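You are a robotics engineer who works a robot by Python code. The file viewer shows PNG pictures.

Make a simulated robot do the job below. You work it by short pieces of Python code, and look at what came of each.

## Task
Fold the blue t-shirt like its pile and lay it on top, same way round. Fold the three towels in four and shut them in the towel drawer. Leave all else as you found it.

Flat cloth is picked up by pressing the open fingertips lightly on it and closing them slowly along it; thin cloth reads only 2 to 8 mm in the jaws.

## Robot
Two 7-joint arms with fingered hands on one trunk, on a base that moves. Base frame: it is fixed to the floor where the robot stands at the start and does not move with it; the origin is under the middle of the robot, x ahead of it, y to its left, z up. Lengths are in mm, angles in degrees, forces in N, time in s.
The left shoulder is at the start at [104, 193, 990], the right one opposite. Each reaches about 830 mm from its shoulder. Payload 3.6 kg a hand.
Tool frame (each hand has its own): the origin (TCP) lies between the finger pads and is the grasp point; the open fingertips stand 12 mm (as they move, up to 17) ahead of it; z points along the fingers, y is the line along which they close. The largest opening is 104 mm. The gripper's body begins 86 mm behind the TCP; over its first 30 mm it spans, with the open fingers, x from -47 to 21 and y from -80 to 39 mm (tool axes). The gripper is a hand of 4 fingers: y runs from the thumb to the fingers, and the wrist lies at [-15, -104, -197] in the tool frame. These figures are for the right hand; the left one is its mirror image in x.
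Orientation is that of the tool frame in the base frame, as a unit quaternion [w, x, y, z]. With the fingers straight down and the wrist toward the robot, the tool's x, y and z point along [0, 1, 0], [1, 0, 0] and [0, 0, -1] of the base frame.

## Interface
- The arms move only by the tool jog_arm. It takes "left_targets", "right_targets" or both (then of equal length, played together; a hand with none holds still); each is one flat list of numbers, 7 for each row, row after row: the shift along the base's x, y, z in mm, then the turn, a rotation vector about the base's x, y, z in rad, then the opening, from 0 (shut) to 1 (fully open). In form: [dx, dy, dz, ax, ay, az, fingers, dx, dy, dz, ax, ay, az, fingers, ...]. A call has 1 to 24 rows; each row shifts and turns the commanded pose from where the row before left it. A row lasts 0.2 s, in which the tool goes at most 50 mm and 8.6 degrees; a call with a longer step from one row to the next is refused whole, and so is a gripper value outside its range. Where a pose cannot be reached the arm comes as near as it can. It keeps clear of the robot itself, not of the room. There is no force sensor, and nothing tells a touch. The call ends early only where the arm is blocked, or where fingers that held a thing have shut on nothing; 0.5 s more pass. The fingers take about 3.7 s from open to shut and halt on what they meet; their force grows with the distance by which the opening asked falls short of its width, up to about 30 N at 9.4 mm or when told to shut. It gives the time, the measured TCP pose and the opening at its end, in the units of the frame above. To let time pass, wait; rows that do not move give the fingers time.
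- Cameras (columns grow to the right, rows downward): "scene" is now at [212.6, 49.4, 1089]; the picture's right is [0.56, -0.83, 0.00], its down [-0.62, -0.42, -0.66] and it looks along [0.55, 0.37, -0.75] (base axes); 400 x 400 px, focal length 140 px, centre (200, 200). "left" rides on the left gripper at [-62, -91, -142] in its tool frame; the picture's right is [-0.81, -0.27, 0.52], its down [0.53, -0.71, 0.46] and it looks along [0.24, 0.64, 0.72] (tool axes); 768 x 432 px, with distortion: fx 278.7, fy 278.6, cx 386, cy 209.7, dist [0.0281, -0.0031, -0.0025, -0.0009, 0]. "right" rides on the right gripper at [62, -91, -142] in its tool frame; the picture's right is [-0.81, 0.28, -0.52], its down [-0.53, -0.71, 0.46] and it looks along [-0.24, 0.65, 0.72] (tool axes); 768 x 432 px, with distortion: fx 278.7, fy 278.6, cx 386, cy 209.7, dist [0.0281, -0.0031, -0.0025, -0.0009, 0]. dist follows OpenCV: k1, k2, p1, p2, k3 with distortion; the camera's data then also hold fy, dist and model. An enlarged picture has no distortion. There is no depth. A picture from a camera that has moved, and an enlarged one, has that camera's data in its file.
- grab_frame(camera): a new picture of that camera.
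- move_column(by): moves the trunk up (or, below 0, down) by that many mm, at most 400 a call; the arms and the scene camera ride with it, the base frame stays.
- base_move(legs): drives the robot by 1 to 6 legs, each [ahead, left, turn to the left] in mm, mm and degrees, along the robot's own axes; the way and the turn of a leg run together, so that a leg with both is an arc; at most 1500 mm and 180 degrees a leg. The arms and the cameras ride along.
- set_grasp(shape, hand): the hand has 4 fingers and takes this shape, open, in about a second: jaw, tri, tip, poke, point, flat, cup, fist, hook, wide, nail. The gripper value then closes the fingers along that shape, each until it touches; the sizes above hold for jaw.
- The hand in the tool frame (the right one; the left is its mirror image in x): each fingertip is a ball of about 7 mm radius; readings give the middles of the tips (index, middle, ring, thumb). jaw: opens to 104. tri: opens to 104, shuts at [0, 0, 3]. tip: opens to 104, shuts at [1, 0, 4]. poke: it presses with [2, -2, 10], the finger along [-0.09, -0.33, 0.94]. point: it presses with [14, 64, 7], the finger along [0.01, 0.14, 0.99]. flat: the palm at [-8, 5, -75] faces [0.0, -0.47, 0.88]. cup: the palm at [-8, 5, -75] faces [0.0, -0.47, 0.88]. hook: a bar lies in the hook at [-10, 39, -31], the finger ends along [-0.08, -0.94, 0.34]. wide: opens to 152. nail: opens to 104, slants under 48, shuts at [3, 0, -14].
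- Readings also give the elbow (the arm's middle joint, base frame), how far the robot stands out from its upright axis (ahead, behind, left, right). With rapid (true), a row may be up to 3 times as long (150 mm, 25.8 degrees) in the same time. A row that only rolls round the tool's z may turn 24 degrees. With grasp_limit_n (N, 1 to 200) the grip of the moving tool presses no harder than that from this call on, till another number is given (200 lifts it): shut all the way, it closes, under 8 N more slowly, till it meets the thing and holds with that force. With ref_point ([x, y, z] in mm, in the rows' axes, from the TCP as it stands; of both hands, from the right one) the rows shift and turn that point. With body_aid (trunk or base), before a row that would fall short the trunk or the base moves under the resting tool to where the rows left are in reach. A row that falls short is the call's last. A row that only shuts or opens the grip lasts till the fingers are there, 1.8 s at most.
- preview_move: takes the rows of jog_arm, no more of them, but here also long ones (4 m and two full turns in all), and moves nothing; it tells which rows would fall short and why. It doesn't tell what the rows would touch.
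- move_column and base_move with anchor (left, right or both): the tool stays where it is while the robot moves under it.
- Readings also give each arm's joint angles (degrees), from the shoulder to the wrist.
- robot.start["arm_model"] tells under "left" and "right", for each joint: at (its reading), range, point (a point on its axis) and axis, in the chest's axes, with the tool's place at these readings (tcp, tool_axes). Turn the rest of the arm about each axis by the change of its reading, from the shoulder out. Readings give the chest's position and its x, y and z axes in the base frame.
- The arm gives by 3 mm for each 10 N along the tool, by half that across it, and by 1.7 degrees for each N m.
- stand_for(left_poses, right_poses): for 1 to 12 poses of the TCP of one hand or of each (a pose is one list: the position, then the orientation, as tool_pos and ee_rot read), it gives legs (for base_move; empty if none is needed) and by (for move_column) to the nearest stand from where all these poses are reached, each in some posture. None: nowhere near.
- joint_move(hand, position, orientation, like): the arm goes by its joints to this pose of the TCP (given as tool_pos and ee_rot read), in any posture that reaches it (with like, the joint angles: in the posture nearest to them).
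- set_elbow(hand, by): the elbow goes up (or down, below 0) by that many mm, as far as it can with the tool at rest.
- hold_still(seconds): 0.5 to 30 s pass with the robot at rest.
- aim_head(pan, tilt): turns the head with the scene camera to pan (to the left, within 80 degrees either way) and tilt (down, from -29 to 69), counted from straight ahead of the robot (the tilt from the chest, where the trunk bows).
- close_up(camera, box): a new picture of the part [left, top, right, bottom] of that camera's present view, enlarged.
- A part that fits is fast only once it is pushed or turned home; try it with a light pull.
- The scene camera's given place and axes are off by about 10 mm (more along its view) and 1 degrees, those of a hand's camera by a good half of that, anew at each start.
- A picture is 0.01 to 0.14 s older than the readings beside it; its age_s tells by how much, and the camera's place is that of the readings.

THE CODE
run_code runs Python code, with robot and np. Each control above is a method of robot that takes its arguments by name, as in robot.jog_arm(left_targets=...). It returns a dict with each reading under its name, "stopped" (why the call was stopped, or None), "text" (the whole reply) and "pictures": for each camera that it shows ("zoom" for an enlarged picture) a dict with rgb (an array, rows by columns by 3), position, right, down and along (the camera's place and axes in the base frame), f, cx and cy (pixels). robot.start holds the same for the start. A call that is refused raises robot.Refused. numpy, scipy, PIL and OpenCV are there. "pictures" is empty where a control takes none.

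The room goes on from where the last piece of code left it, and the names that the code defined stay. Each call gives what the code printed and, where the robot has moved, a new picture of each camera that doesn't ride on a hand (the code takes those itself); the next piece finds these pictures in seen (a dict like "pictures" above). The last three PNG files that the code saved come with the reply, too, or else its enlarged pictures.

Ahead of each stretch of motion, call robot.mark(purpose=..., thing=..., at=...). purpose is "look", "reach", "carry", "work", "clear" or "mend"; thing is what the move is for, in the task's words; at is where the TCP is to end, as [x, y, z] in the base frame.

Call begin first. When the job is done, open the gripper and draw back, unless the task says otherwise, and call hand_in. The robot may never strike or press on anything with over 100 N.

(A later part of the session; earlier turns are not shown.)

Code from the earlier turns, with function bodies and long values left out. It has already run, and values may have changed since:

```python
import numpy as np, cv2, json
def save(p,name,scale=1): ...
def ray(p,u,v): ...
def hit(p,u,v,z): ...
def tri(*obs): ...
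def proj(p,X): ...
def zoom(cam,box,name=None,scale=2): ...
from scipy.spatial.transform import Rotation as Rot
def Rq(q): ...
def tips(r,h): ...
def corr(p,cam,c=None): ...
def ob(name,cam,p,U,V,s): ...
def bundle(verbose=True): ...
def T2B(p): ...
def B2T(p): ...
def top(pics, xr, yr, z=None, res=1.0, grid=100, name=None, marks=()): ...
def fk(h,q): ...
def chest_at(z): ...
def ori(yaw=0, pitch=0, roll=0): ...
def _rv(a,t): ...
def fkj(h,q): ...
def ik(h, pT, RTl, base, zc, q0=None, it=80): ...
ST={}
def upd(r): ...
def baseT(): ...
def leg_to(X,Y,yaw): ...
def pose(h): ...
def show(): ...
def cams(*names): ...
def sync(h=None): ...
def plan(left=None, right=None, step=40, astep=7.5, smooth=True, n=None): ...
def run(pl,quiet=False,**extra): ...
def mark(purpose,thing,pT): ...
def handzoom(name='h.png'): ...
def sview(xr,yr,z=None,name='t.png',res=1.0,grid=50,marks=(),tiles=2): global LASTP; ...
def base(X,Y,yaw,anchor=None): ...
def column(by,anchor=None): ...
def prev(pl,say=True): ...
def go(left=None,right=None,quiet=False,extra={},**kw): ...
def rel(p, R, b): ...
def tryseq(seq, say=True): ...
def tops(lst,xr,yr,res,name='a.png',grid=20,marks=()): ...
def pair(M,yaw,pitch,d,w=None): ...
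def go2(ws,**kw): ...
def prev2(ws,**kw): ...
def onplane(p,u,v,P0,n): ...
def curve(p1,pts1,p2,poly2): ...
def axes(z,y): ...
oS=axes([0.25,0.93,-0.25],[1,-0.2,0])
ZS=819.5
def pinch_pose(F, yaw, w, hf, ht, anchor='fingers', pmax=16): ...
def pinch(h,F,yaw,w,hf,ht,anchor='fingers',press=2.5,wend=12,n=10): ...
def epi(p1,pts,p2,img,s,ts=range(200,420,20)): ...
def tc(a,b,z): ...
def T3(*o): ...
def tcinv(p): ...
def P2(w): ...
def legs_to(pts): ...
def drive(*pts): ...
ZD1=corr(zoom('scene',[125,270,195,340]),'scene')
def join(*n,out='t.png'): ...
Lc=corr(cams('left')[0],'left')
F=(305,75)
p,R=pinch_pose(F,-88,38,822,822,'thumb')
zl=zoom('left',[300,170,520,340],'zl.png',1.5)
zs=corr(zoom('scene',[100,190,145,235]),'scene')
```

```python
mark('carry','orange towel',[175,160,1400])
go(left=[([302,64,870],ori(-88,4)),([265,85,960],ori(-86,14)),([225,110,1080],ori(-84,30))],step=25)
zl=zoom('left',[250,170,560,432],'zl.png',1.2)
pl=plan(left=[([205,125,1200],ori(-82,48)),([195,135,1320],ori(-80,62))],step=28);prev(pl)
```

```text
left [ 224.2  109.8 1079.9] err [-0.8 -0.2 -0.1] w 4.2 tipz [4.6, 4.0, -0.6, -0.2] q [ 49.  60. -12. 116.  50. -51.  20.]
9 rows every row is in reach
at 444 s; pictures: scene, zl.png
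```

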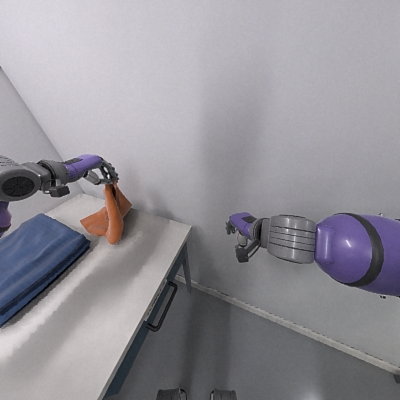

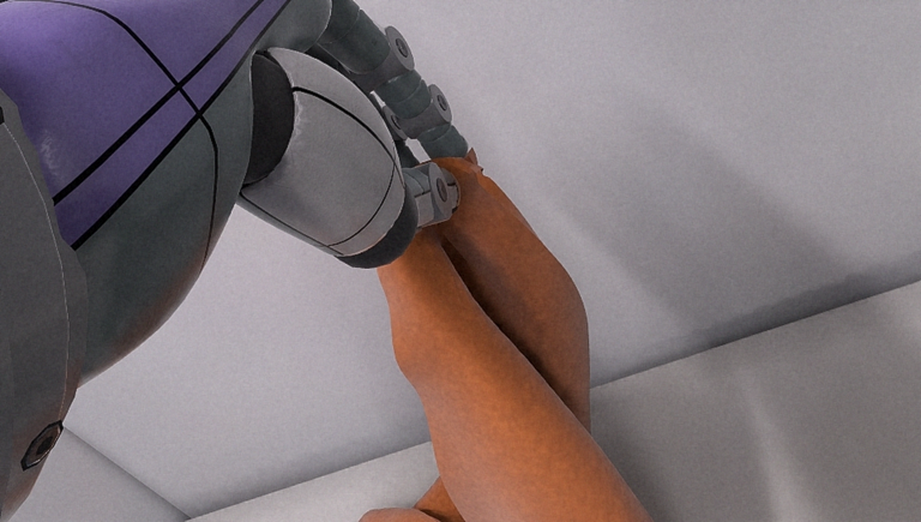

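```python
run(pl,True)
column(83)
print(ST['stands out'])
S=cams('scene')[0];save(S,'s.png',2.5)
```

```text
(np.float64(1311.1), np.float64(-11.800003432488001), np.float64(8.331488454901045))
left [ 195.1  133.5 1399.4] y [ 0.08 -0.46  0.88] z [ 0.15 -0.87 -0.47] w 4.0 q [ 52.  51.  -7. 120.  36. -50.  28.] el [ 222.  541. 1183.]
right [-200.3   90.6 1024.9] y [ 0.58 -0.81  0.14] z [ 0.08 -0.11 -0.99] w 39.5 q [ 48.  48. -52. 126.  29. -74.  49.] el [-567.  244. 1145.]
base [-242.8  542.4  -69.4] chest z 1311.1 t 448.2
[560.0, 260.0, 510.0, 480.0]
at 449 s; pictures: scene, s.png
```

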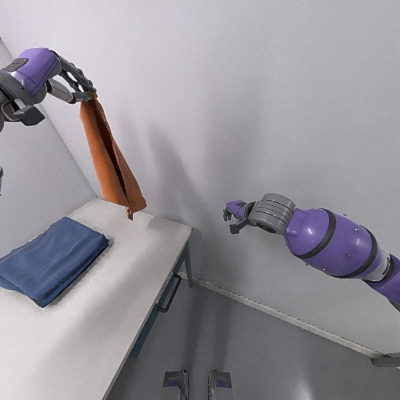

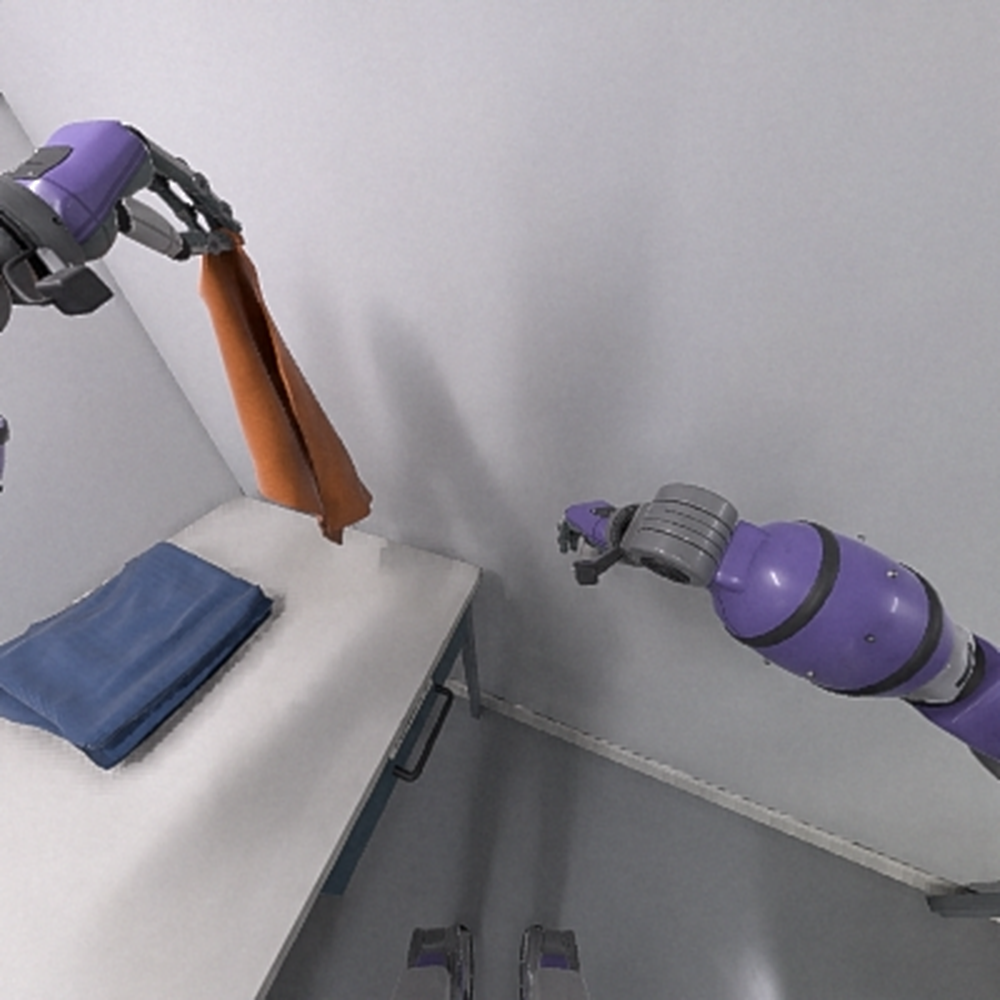

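```python
S=corr(S,'scene');print(B2T(hit(S,375,366,0)).round(),B2T(hit(S,399,358,0)).round())
ZD2=corr(zoom('scene',[135,260,195,320]),'scene')
mark('carry','orange towel',[80,720,1400])
drive((-440,630,0))
```

```text
[-1276.    26.     0.] [-1443.   -76.     0.]
left [  96.   895.6 1402.1] y [ 0.46 -0.09  0.88] z [ 0.87 -0.16 -0.47] w 3.5 q [ 52.  51.  -7. 120.  36. -50.  28.] el [-274. 1065. 1184.]
right [  -1.6  510.5 1026.6] y [0.96 0.25 0.14] z [ 0.13  0.04 -0.99] w 39.5 q [ 48.  48. -52. 126.  29. -74.  49.] el [-274.  222. 1146.]
base [-4.411e+02  6.323e+02 -1.000e-01] chest z 1311.0 t 457.0
None [560.0, 260.0, 510.0, 480.0]
at 457 s; pictures: scene, 810_zoom.png
```

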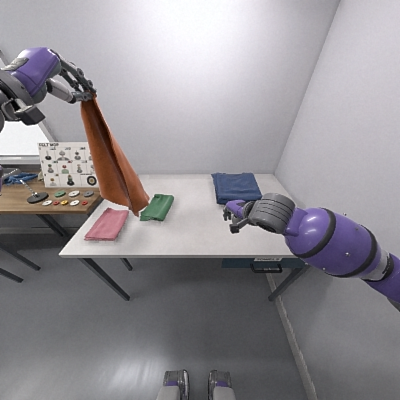

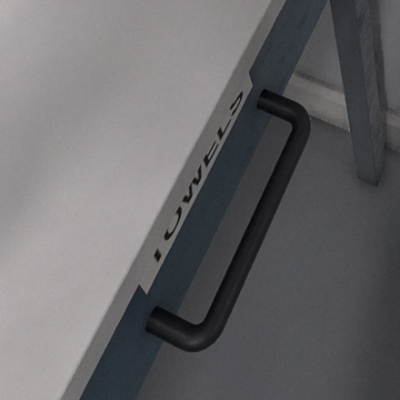

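```python
S=corr(cams('scene')[0],'scene');z0=corr(zoom('scene',[50,85,190,225]),'scene');save(z0,'z0.png',2.5)
ZD3=corr(zoom('scene',[215,215,315,315]),'scene');save(ZD3,'zd3.png',2.5)
Rc=corr(cams('right')[0],'right');save(Rc,'r.png',1.5)
```

```text
at 463 s; pictures: z0.png, zd3.png, r.png
```

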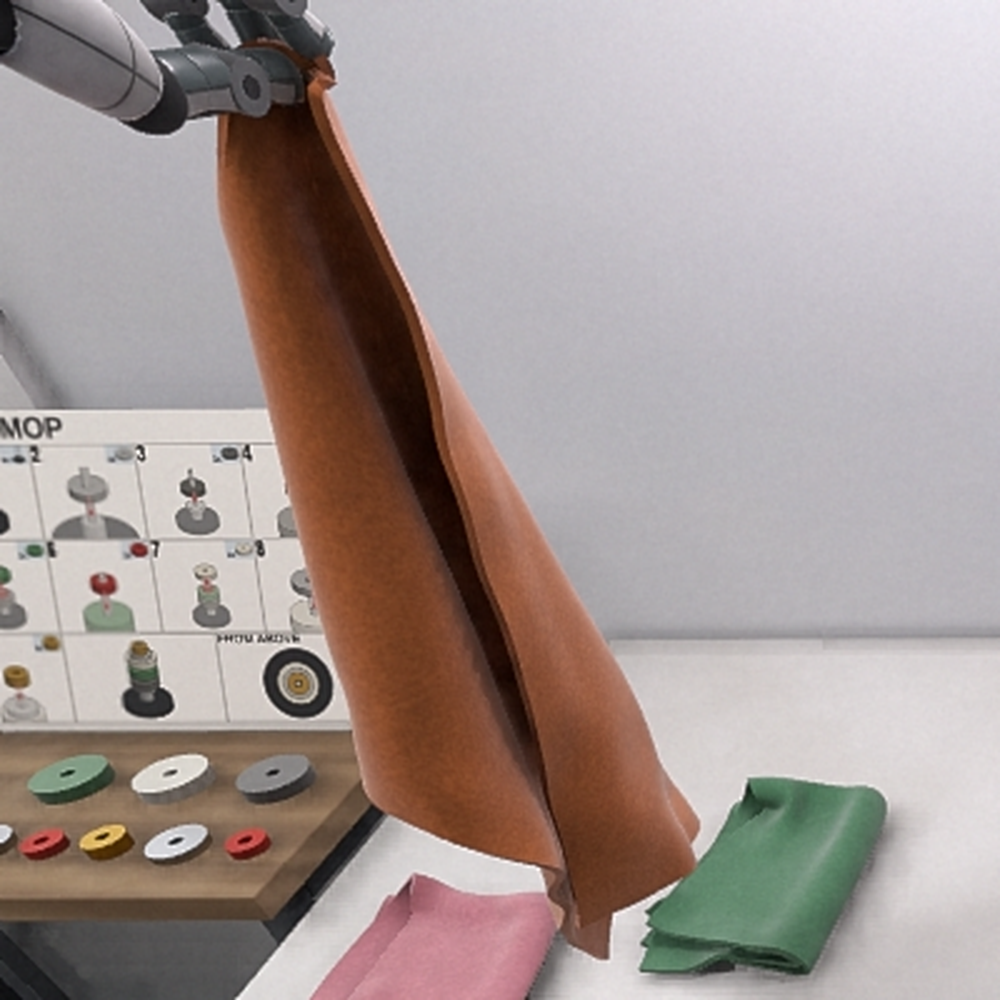

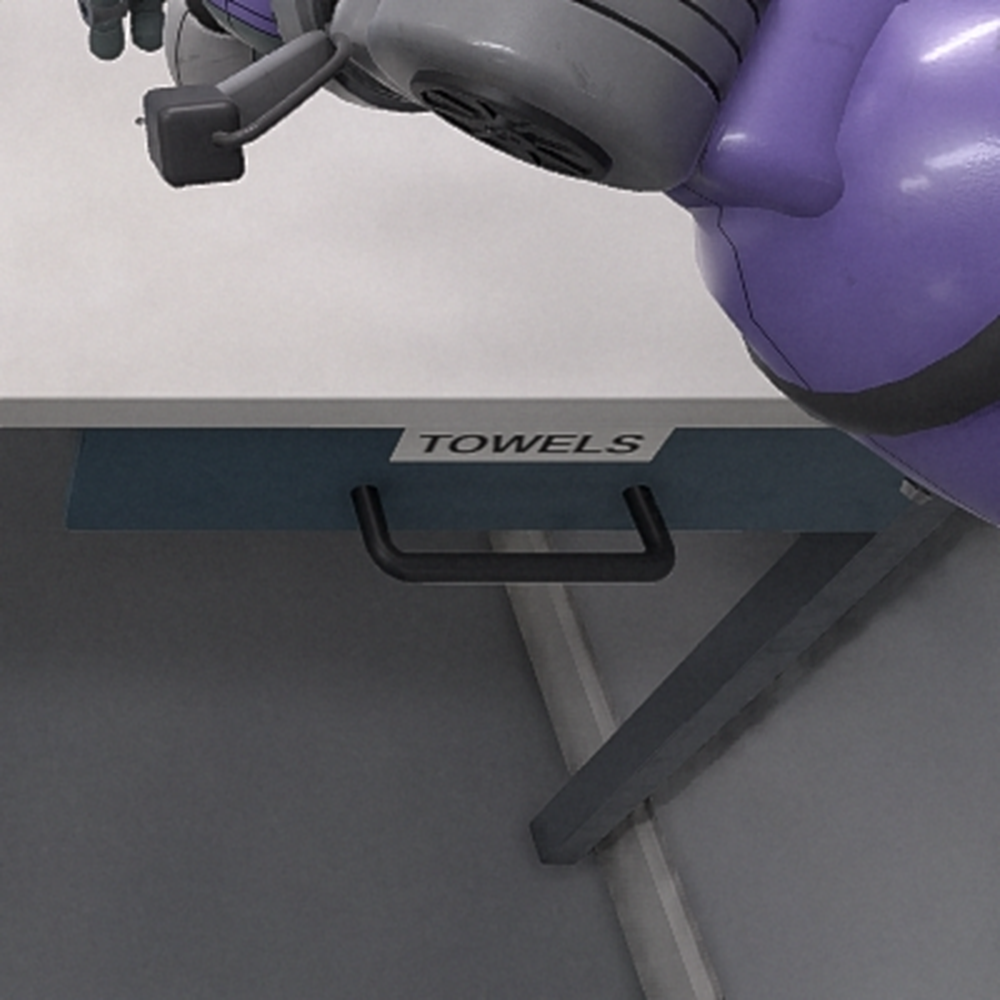

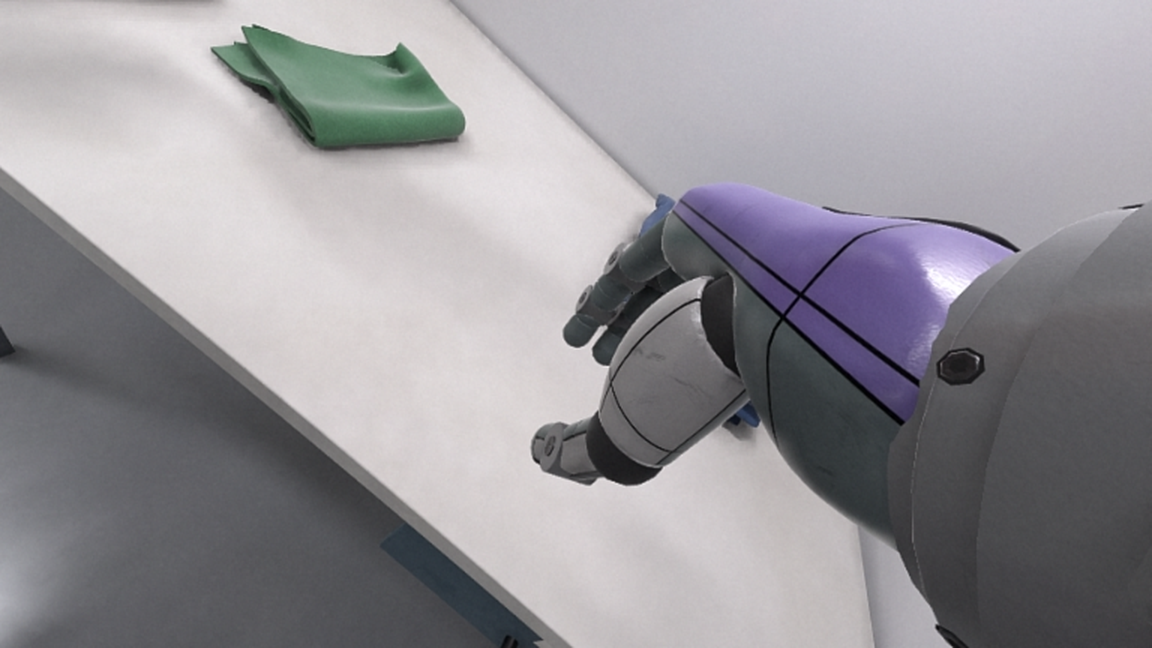

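```python
print(tri((ZD1,257/2,632/2),(ZD2,153,318),(ZD3,364/2.5,492/2.5)),tri((ZD1,505/2,145/2),(ZD2,263,99),(ZD3,636/2.5,492/2.5)))
for X in [tri((ZD1,257/2,632/2),(ZD2,153,318),(ZD3,364/2.5,492/2.5))[0],tri((ZD1,505/2,145/2),(ZD2,263,99),(ZD3,636/2.5,492/2.5))[0]]: print(B2T(X).round(1))
Lc=corr(cams('left')[0],'left');save(Lc,'l.png',1.5)
pl=plan(left=[([85,760,1400],ori(-45,64))],right=[([-20,510,1090],oS,50)],n=14);prev(pl)
```

```text
(array([665. , 215.4, 707.1]), [0.2, 0.7, 0.9]) (array([723.6,  88.6, 707.1]), [0.8, 0.9, 1.6])
[  4.1 357.5 707.1]
[  4.2 217.9 707.1]
14 rows every row is in reach
at 464 s; pictures: scene, l.png
```

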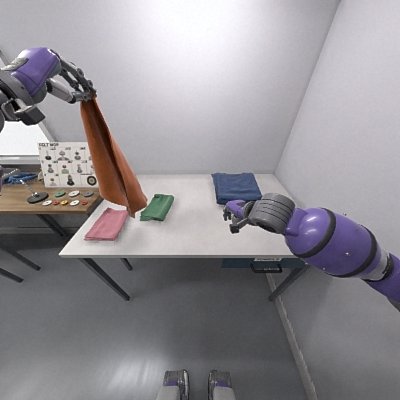

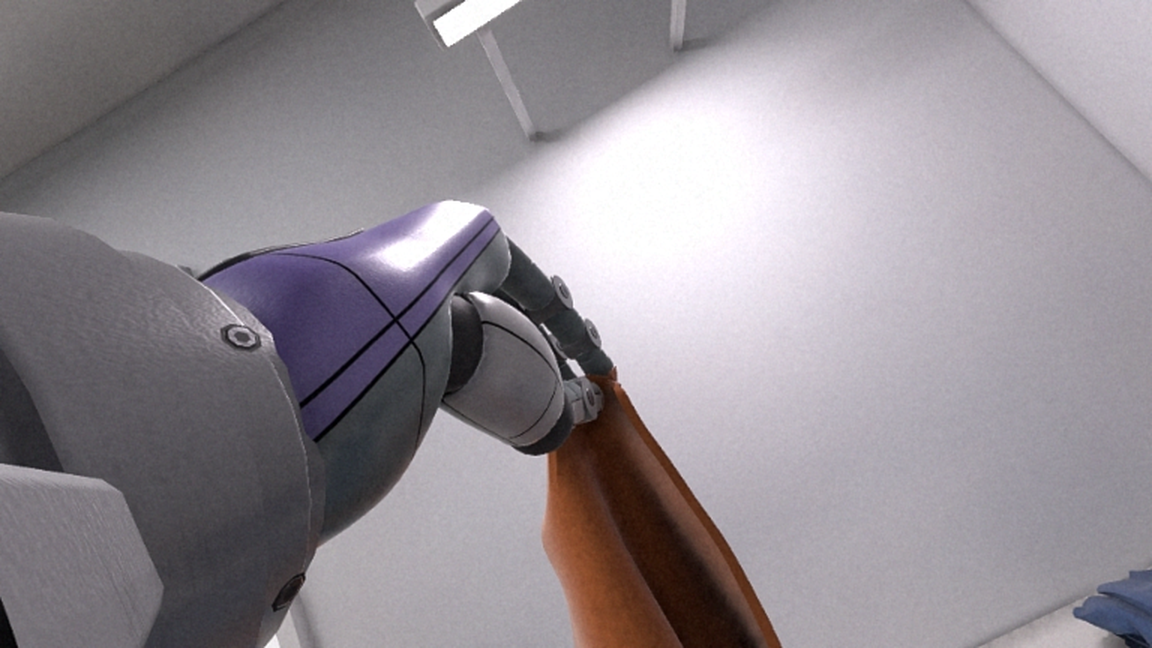

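```python
B=tuple(baseT())
for y in (860,780,700):
  for yw_ in (20,40,60):
    for pt in (60,40):
        print(y,yw_,pt,ik('left',[90,y,1420],ori(yw_,pt),B,1311,q0=ST['left_joint angles']))
def hs(az,el=0,tw=0):
    # right hand, index up; az: where the fingers point (deg from +X), el: upward tilt
    z=np.array([np.cos(np.radians(az))*np.cos(np.radians(el)),np.sin(np.radians(az))*np.cos(np.radians(el)),np.sin(np.radians(el))])
    y=np.array([np.sin(np.radians(az)),-np.cos(np.radians(az)),0]);return Rot.from_rotvec(z*np.radians(tw)).as_matrix()@axes(z,y)
print(hs(75,-14).round(2))
for az in (-30,-10,10,30,50):
    for p in ([50,780,1030],[50,640,1030]):
        print(az,p,ik('right',p,hs(az,0),B,1311,q0=[40,20,-40,100,0,-40,0]))
```

```text
860 20 60 (0.0, array([ 64.,  14., -14., 124., -18., -88.,  19.]), array([-166.,  893., 1158.]))
860 20 40 (0.0, array([120.,  50., -79., 113.,  38., -94.,  71.]), array([-228., 1045., 1397.]))
860 40 60 (0.0, array([ 65.,  -1., -18., 114., -51., -88.,  17.]), array([-158.,  811., 1159.]))
860 40 40 (0.0, array([  77.,  -10.,   -7.,  104.,  -50., -101.,    8.]), array([-137.,  767., 1222.]))
860 60 60 (0.0, array([ 70.,  -7., -21.,  97., -74., -92.,  26.]), array([-149.,  778., 1183.]))
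860 60 40 (0.0, array([  80.,  -14.,  -10.,   88.,  -71., -103.,   20.]), array([-137.,  745., 1243.]))
780 20 60 (0.0, array([ 65.,   2., -23., 121., -32., -90.,  20.]), array([-156.,  824., 1161.]))
780 20 40 (0.0, array([128.,  37., -88., 110.,  41., -98.,  82.]), array([-201.,  990., 1440.]))
780 40 60 (0.0, array([ 68.,  -7., -28., 107., -59., -93.,  23.]), array([-154.,  773., 1175.]))
780 40 40 (0.0, array([  79.,  -15.,  -17.,   98.,  -54., -106.,   16.]), array([-142.,  737., 1233.]))
780 60 60 (0.0, array([ 74., -13., -29.,  87., -78., -99.,  31.]), array([-149.,  739., 1205.]))
780 60 40 (0.0, array([  84.,  -19.,  -17.,   79.,  -72., -109.,   28.]), array([-144.,  713., 1261.]))
700 20 60 (0.0, array([ 69.,  -5., -34., 113., -40., -94.,  27.]), array([-150.,  784., 1179.]))
700 20 40 (9.9, array([ 102.,   15.,  -56.,  103.,   12., -114.,   60.]), array([-127.,  884., 1343.]))
700 40 60 (0.0, array([ 73., -13., -37.,  96., -63., -99.,  31.]), array([-153.,  735., 1200.]))
700 40 40 (0.0, array([  83.,  -19.,  -26.,   87.,  -54., -111.,   27.]), array([-147.,  709., 1255.]))
700 60 60 (0.0, array([  80.,  -20.,  -36.,   72.,  -78., -107.,   39.]), array([-154.,  700., 1241.]))
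700 60 40 (25.2, array([  90.,  -22.,  -25.,   64.,  -67., -114.,   39.]), array([-147.,  697., 1294.]))
[[ 0.06  0.97  0.25]
 [ 0.23 -0.26  0.94]
 [ 0.97  0.   -0.24]]
-30 [50, 780, 1030] (312.1, array([ 52., -22., -14.,  11.,  78., 114.,  18.]), array([-216.,  563., 1119.]))
-30 [50, 640, 1030] (104.0, array([ 49., -22., -46.,  24., 109., 114.,  18.]), array([-234.,  576., 1108.]))
-10 [50, 780, 1030] (218.4, array([ 48., -22., -60.,  19., 113., 107.,  17.]), array([-244.,  580., 1101.]))
-10 [50, 640, 1030] (0.0, array([ 28., -19., -46.,  63.,  92.,  96.,  -0.]), array([-316.,  560., 1044.]))
10 [50, 780, 1030] (32.7, array([ 37., -22., -66.,  49., 107.,  92.,   7.]), array([-287.,  581., 1070.]))
10 [50, 640, 1030] (0.0, array([ 19.,  -6., -48.,  85.,  96.,  76.,  -7.]), array([-355.,  493., 1009.]))
30 [50, 780, 1030] (0.0, array([ 28., -11., -60.,  74., 103.,  68.,  -3.]), array([-319.,  522., 1028.]))
30 [50, 640, 1030] (0.0, array([  8.,  -2., -35.,  98.,  99.,  43., -14.]), array([-410.,  467.,  997.]))
50 [50, 780, 1030] (74.9, array([  2., -22., -15.,  88.,  11.,   1.,  47.]), array([-435.,  563., 1020.]))
50 [50, 640, 1030] (0.0, array([  2.,  -8., -14., 103.,  -3.,  -9.,  83.]), array([-438.,  491.,  999.]))
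at 464 s; pictures: none, as the robot has not moved
```

```python
pl=plan(left=[([92,750,1410],ori(42,62))],right=[([-55,590,1035],hs(45,-5),50)],n=18)
if prev(pl):
    mark('reach','orange towel',[40,730,1030])
    run(pl)
    upd(robot.hold_still(seconds=2.0))
    S=corr(cams('scene')[0],'scene');z0=corr(zoom('scene',[100,85,240,225]),'scene');save(z0,'z0.png',2.5)
    Rc=corr(cams('right')[0],'right');save(Rc,'r.png',1.5)
```

```text
18 rows every row is in reach
left [  91.5  751.  1409.7] err [-0.5  1.  -0.3] w 2.5 tipz [5.7, 5.9, -0.2, 0.1] q [  80.    5.  -49.  103.  -46. -111.   40.]
right [ -54.3  590.  1035.4] err [0.7 0.  0.4] w 49.5 tipz [4.1, 3.5, 0.1, 2.5] q [-10.  19. -31. 126. -58. -32. 150.]
at 473 s; pictures: scene, z0.png, r.png
```

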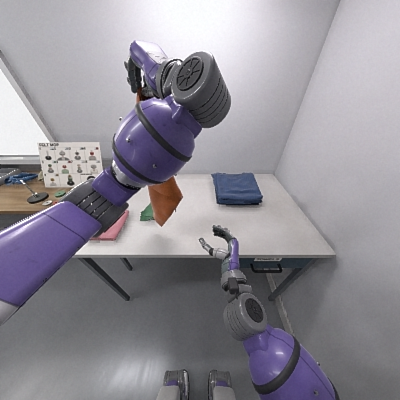

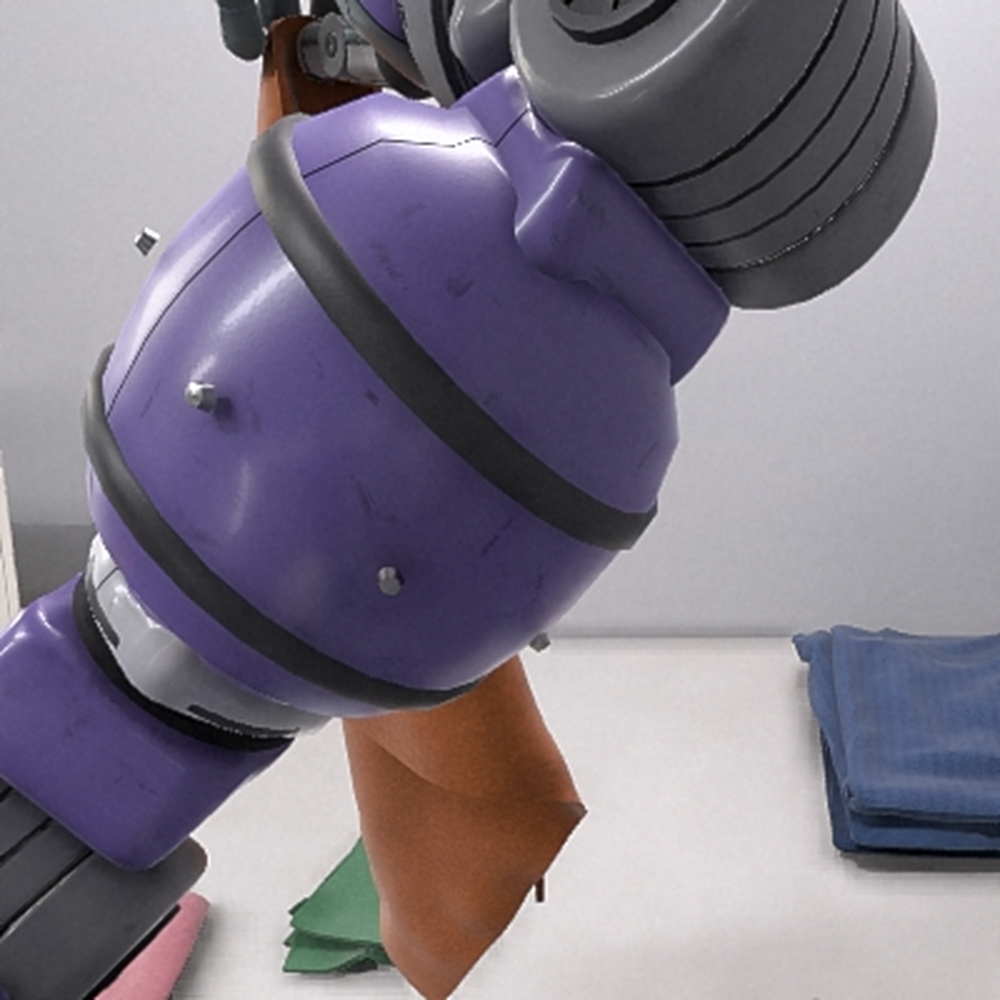

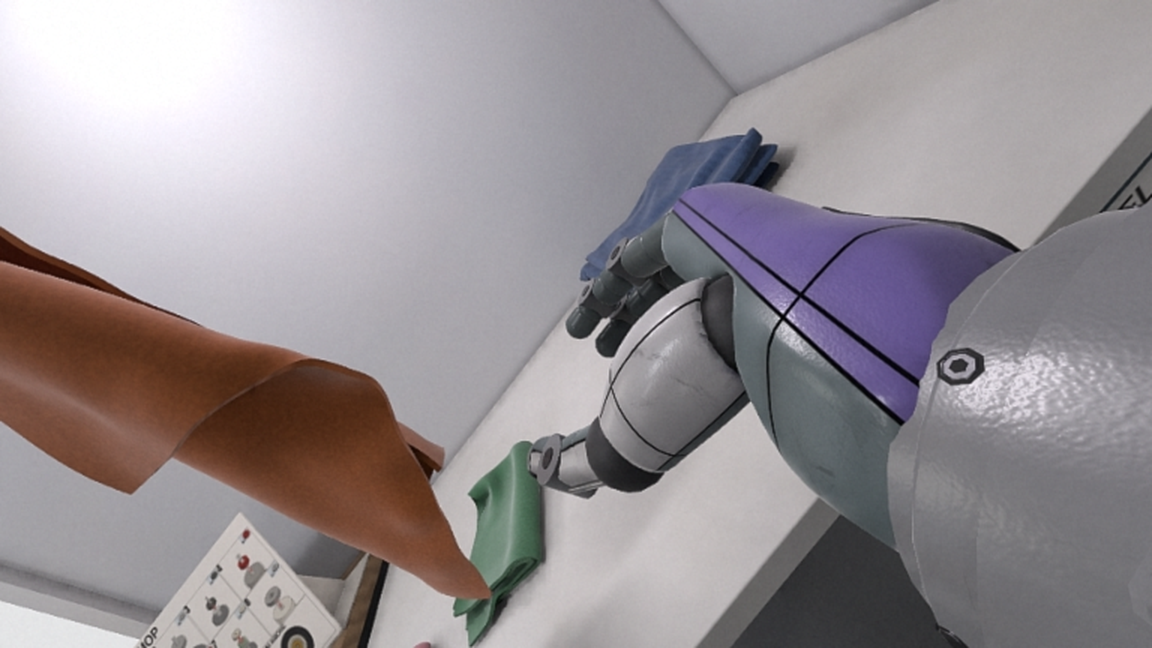

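```python
zs=corr(zoom('scene',[140,175,195,230]),'scene');save(zs,'zs.png',2.5)
zr=corr(zoom('right',[60,200,360,420]),'right');save(zr,'zr.png',2)
Lc=corr(cams('left')[0],'left');save(Lc,'l.png',1.5)
```

```text
at 473 s; pictures: zs.png, zr.png, l.png
```

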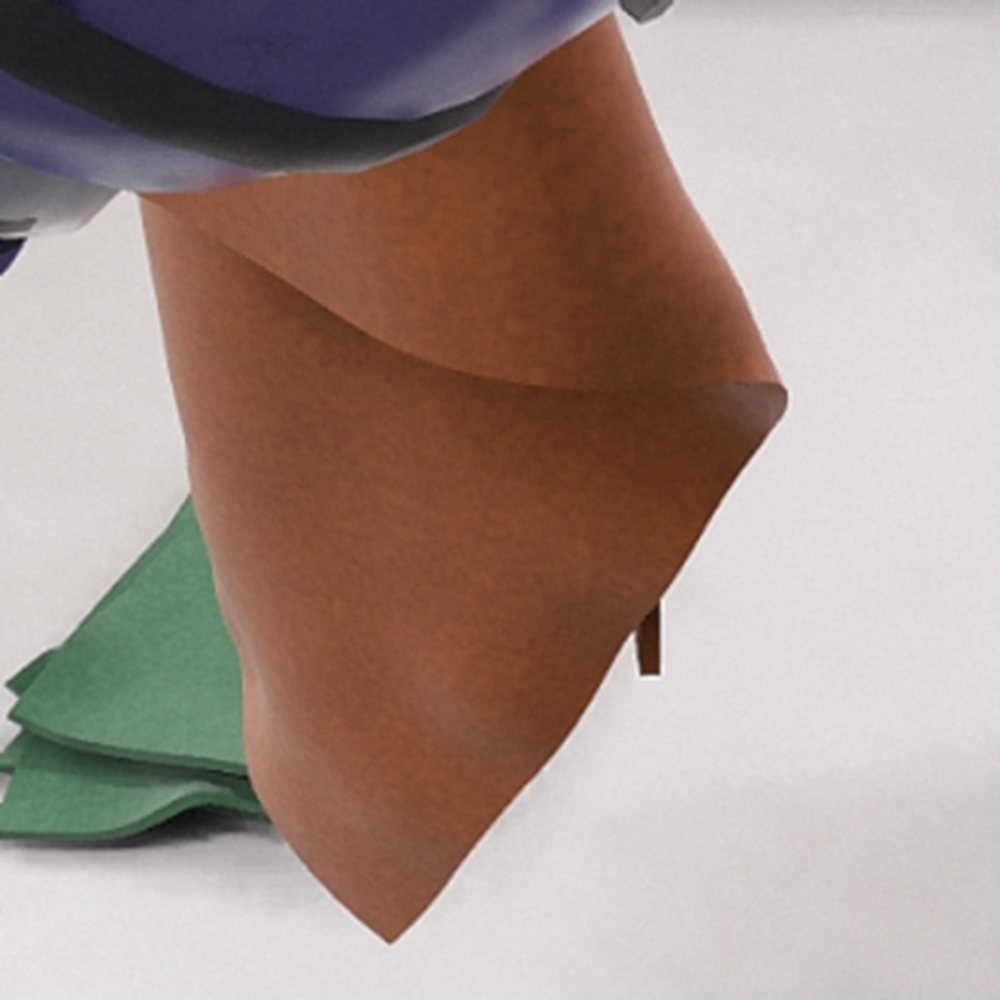

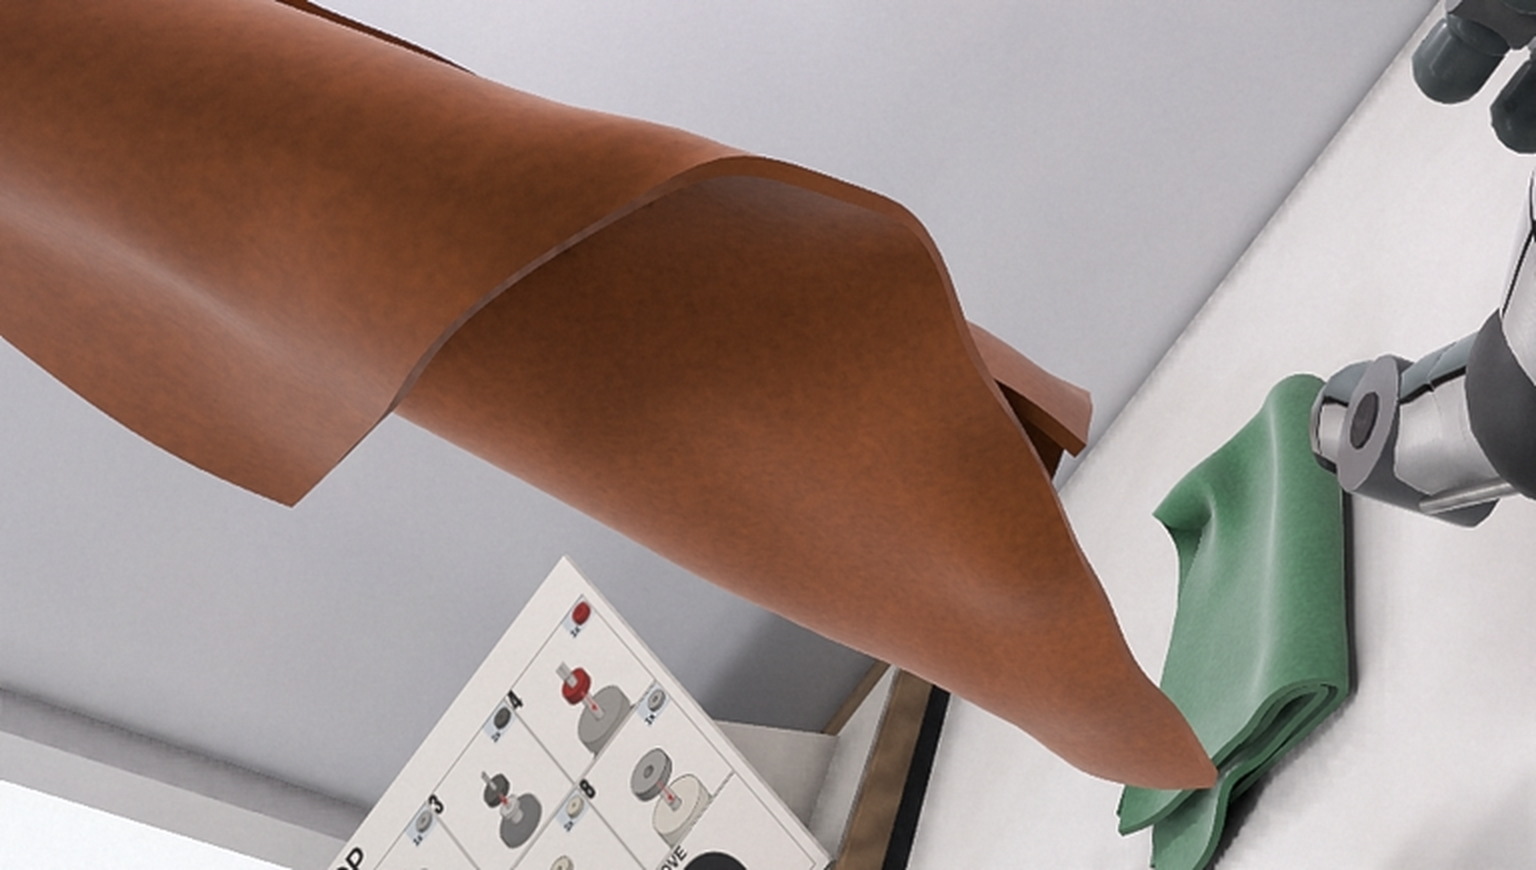

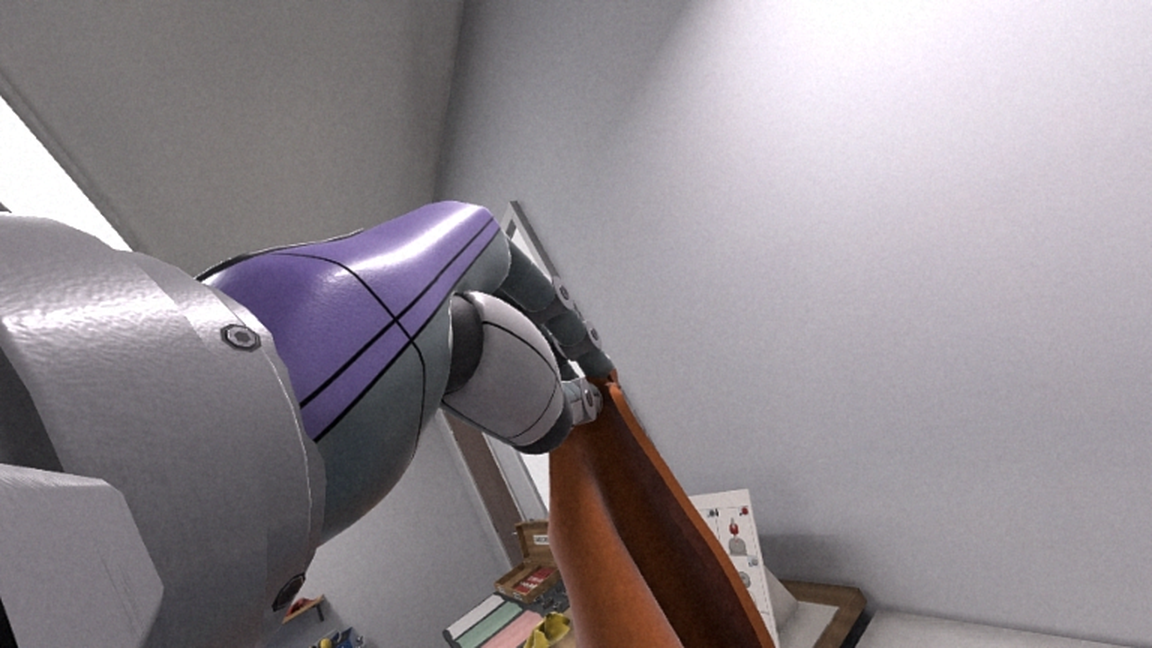

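```python
def T3(*o):
    X,e=tri(*[(p,u/s,v/s) for p,u,v,s in o]);return B2T(X).round(),e
print('D',T3((zs,650,675,2.5),(zr,1080,453,2)))
print('diag',T3((zs,391,943,2.5),(zr,1213,787,2)))
print('bulge',curve(zs,np.array([(300,290),(400,350),(550,385),(700,385),(785,395),(740,475),(660,600),(560,745),(470,850)])/2.5,zr,np.array([(295,505),(390,410),(460,320),(600,222),(735,165),(830,180),(905,215),(960,310),(1000,385),(1060,500),(1130,640),(1213,780)])/2))
print(B2T(zs['position']).round(),B2T(zr['position']).round())
o,d=ray(zr,1090/2,395/2)
for t in (300,340,380,420): print(B2T(o+d*t).round(),proj(zs,o+d*t)*2.5)
```

```text
D (array([  63.,  719., 1025.]), [0.2, 0.2])
diag (array([ 69., 796., 925.]), [0.4, 0.4])
bulge [[  29.  761. 1155.]
 [  15.  741. 1152.]
 [  10.  714. 1149.]
 [  90.  705. 1085.]
 [  47.  680. 1117.]
 [  -2.  681. 1138.]
 [  61.  713. 1050.]
 [  59.  740. 1007.]
 [  63.  768.  966.]]
[-338.  615. 1424.] [-213.  556. 1107.]
[  45.  693. 1037.] [[749.86476941 692.75840819]]
[  79.  712. 1028.] [[690.01244581 612.97203071]]
[ 114.  730. 1019.] [[636.56093234 541.71827856]]
[ 148.  748. 1010.] [[588.53555974 477.69786504]]
at 473 s; pictures: none, as the robot has not moved
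```

```python
L=[([92,820,1385],ori(42,62)),([92,858,1320],ori(42,62)),([92,850,1280],ori(42,62)),([92,790,1268],ori(42,62)),([92,735,1275],ori(42,62))]
R=[([-55,600,1025],hs(43,-8),45),([-55,610,1010],hs(41,-10),42),([-55,615,1000],hs(40,-12),40),([-55,610,985],hs(38,-14),40),([-55,600,965],hs(36,-16),40)]
pl=plan(L,R,step=18)
if prev(pl):
    mark('work','orange towel',[92,735,1275])
    run(pl)
    zs=corr(zoom('scene',[125,165,225,265]),'scene');save(zs,'zs.png',2.5)
    Rc=corr(cams('right')[0],'right');save(Rc,'r.png',2)
```

```text
18 rows every row is in reach
left [  92.   735.3 1274. ] err [ 0.   0.3 -1. ] w 2.5 tipz [5.7, 5.9, -0.2, 0.1] q [  57.    3.  -50.  103.  -63. -102.   49.]
right [-54.3 600.4 966.1] err [0.7 0.4 1.1] w 40.0 tipz [4.9, 3.8, 0.3, 3.4] q [ -1.  20. -47. 116. -63. -55. 155.]
at 478 s; pictures: scene, zs.png, r.png
```

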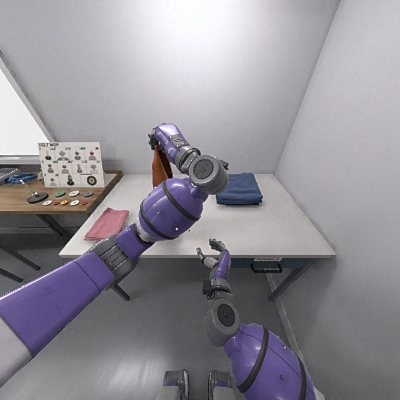

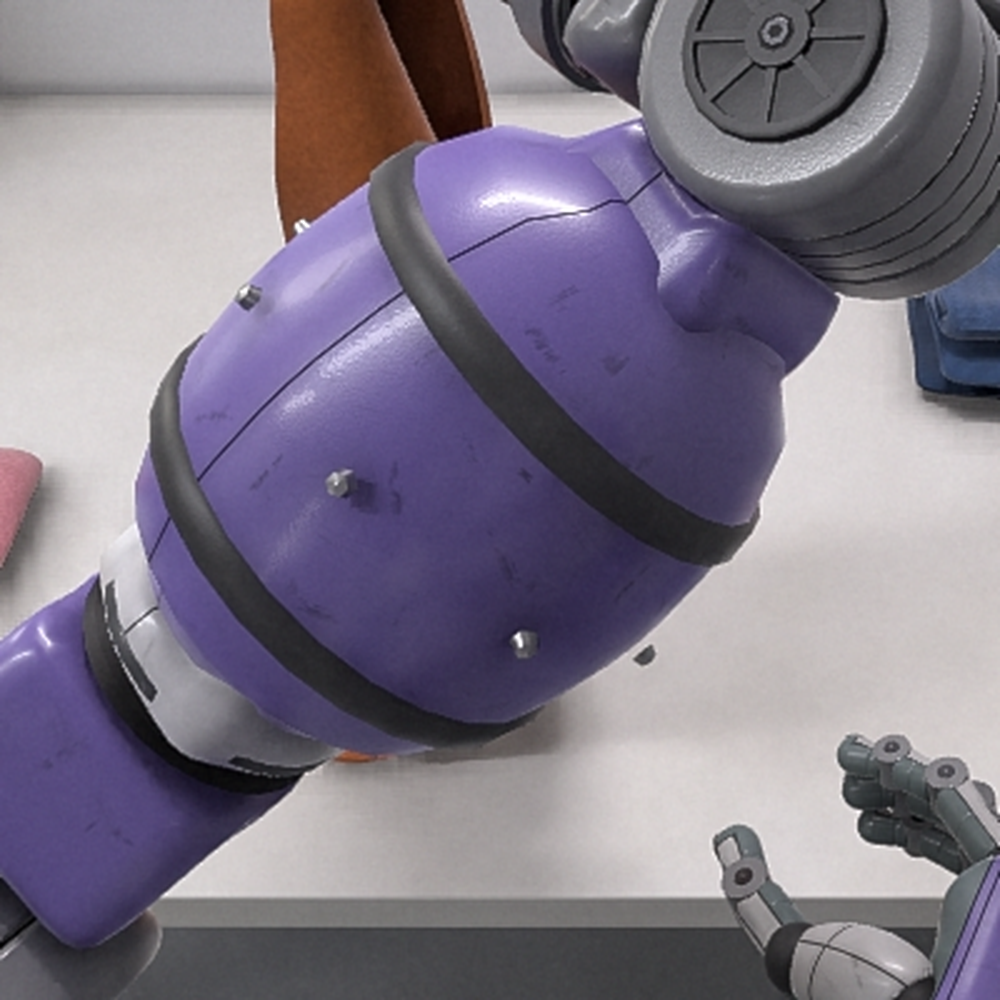

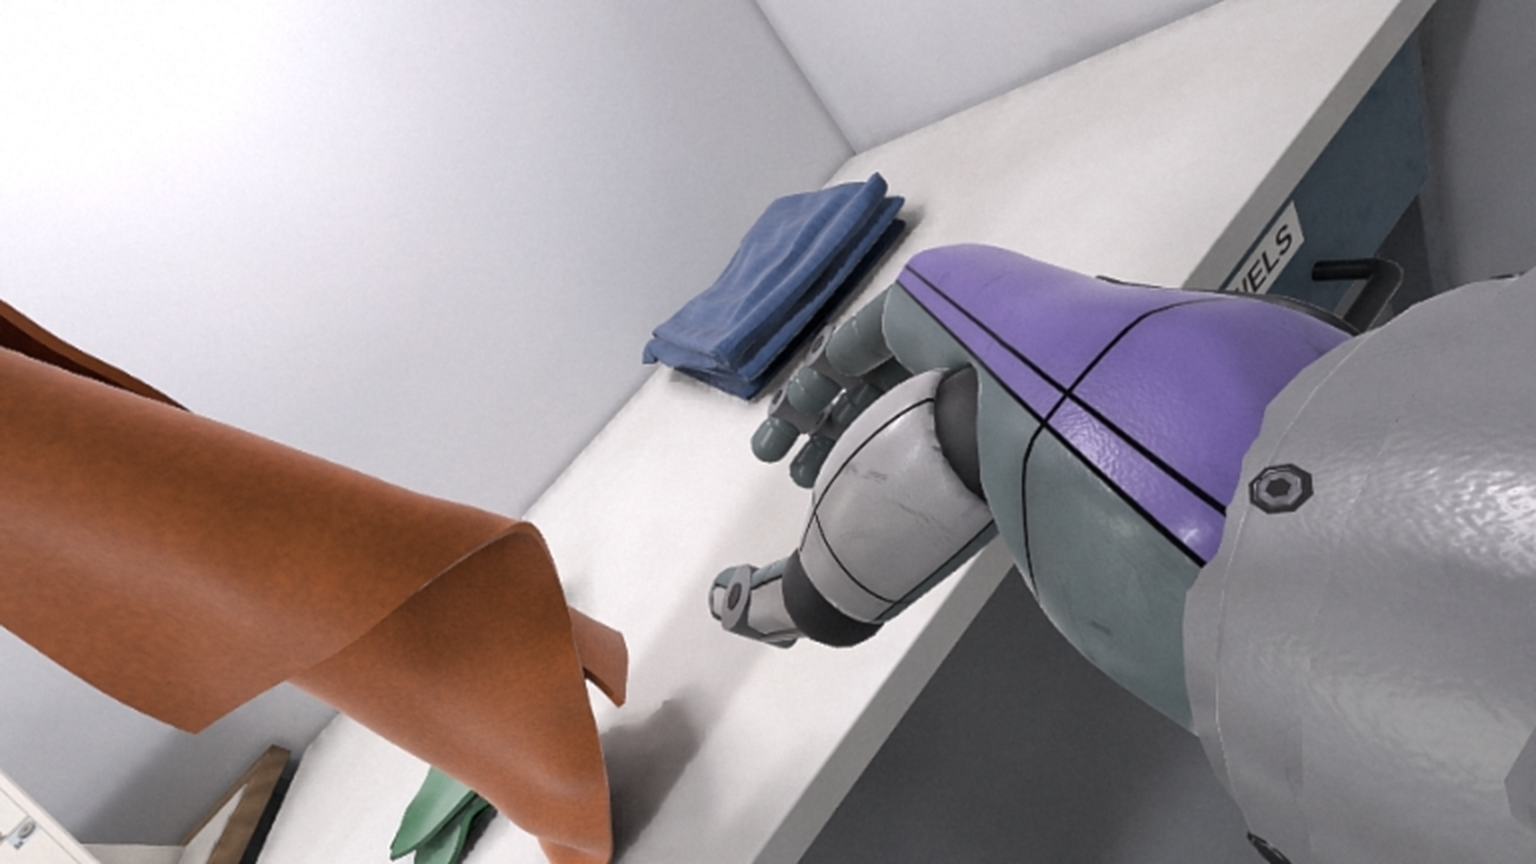

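```python
zr=corr(zoom('right',[200,240,400,432]),'right');save(zr,'zr.png',2)
o,d=ray(Rc,622/2,705/2);P=np.array(ST['left_tool_pos'])
for t in range(280,440,20): X=o+d*t;print(B2T(X).round(),np.linalg.norm(X-P).round())
print(B2T(o).round())
```

```text
[ 15. 702. 917.] 367.0
[ 30. 709. 907.] 373.0
[ 46. 716. 897.] 381.0
[ 62. 723. 886.] 389.0
[ 77. 730. 876.] 398.0
[ 93. 738. 866.] 408.0
[108. 745. 855.] 419.0
[124. 752. 845.] 431.0
[-203.  602. 1062.]
at 482 s; pictures: zr.png
```

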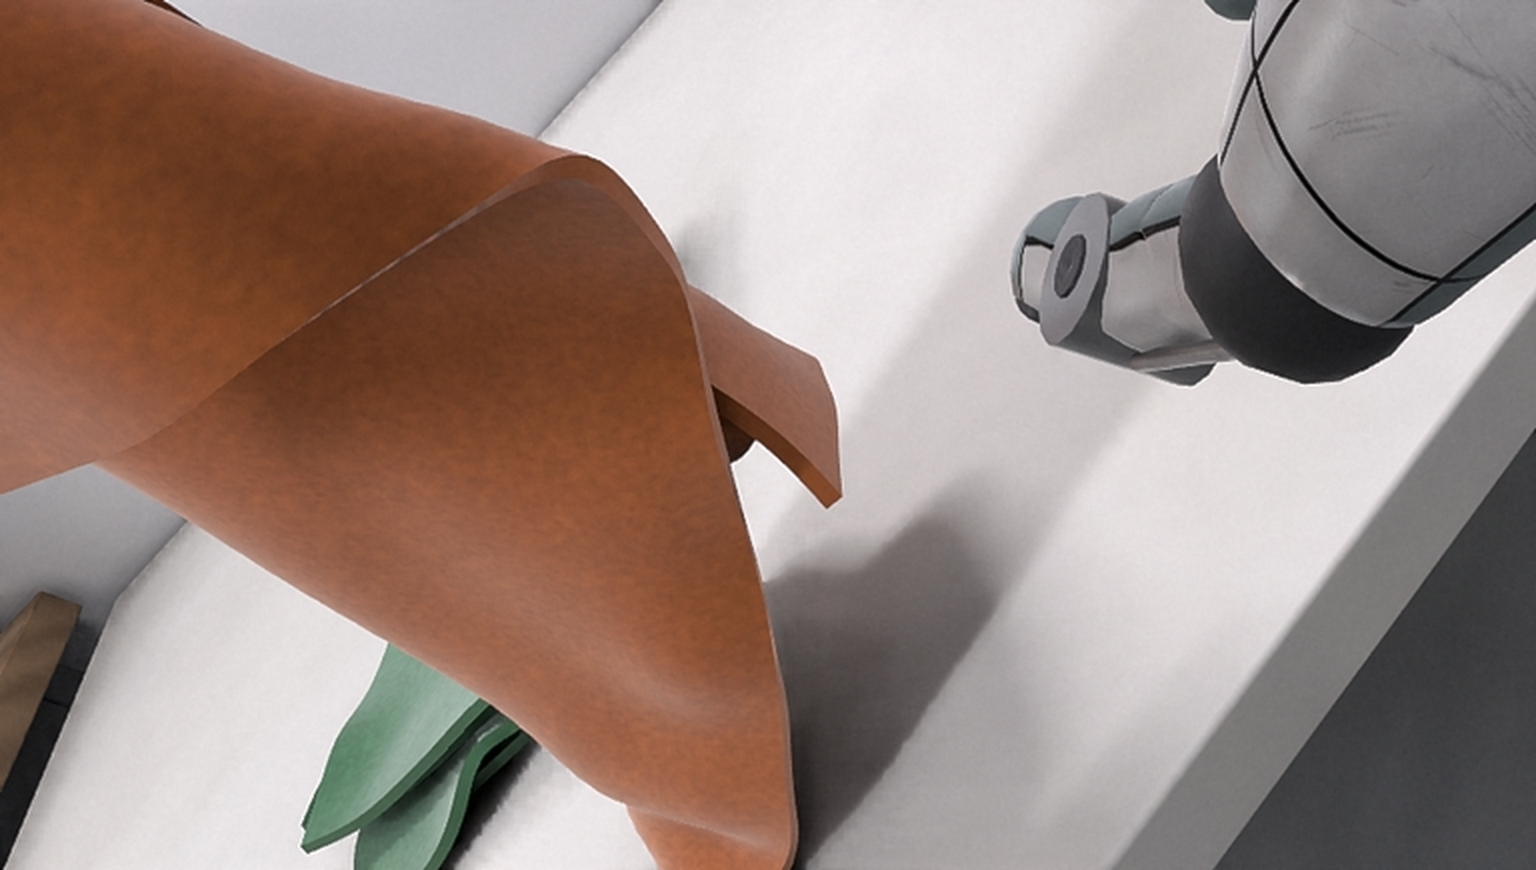

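```python
L=[([92,722,1250],ori(42,62)),([94,690,1246],ori(42,62)),([96,665,1250],ori(42,62))]
R=[([-55,592,955],hs(34,-18),36),([-52,583,945],hs(32,-20),36),([-50,575,938],hs(30,-22),36)]
pl=plan(L,R,step=16)
if prev(pl):
    run(pl)
    r=upd(robot.set_elbow(hand='left',by=200));sync();show()
    zs=corr(zoom('scene',[145,185,225,265]),'scene');save(zs,'zs.png',2.5)
    Rc=corr(cams('right')[0],'right');save(Rc,'r.png',2)
```

```text
6 rows every row is in reach
left [  96.   666.3 1249.3] err [-0.   1.3 -0.7] w 2.5 tipz [5.7, 5.9, -0.2, 0.1] q [  64.   -3.  -61.   90.  -60. -110.   59.]
right [-49.6 576.1 939.1] err [0.4 1.1 1.1] w 36.5 tipz [3.9, 3.8, -0.4, 2.8] q [  0.  20. -46. 114. -60. -62. 152.]
left [  96.1  666.1 1249.1] y [0.35 0.31 0.88] z [ 0.66  0.59 -0.47] w 2.5 q [  68.   -1.  -66.   90.  -54. -114.   62.] el [-159.  791. 1159.]
right [-49.5 576.2 938.8] y [ 0.5  -0.86 -0.01] z [ 0.8   0.47 -0.37] w 36.5 q [  0.  20. -46. 114. -60. -62. 152.] el [-455.  353. 1008.]
base [-4.413e+02  6.323e+02  1.000e-01] chest z 1310.8 t 484.3
at 486 s; pictures: scene, zs.png, r.png
```

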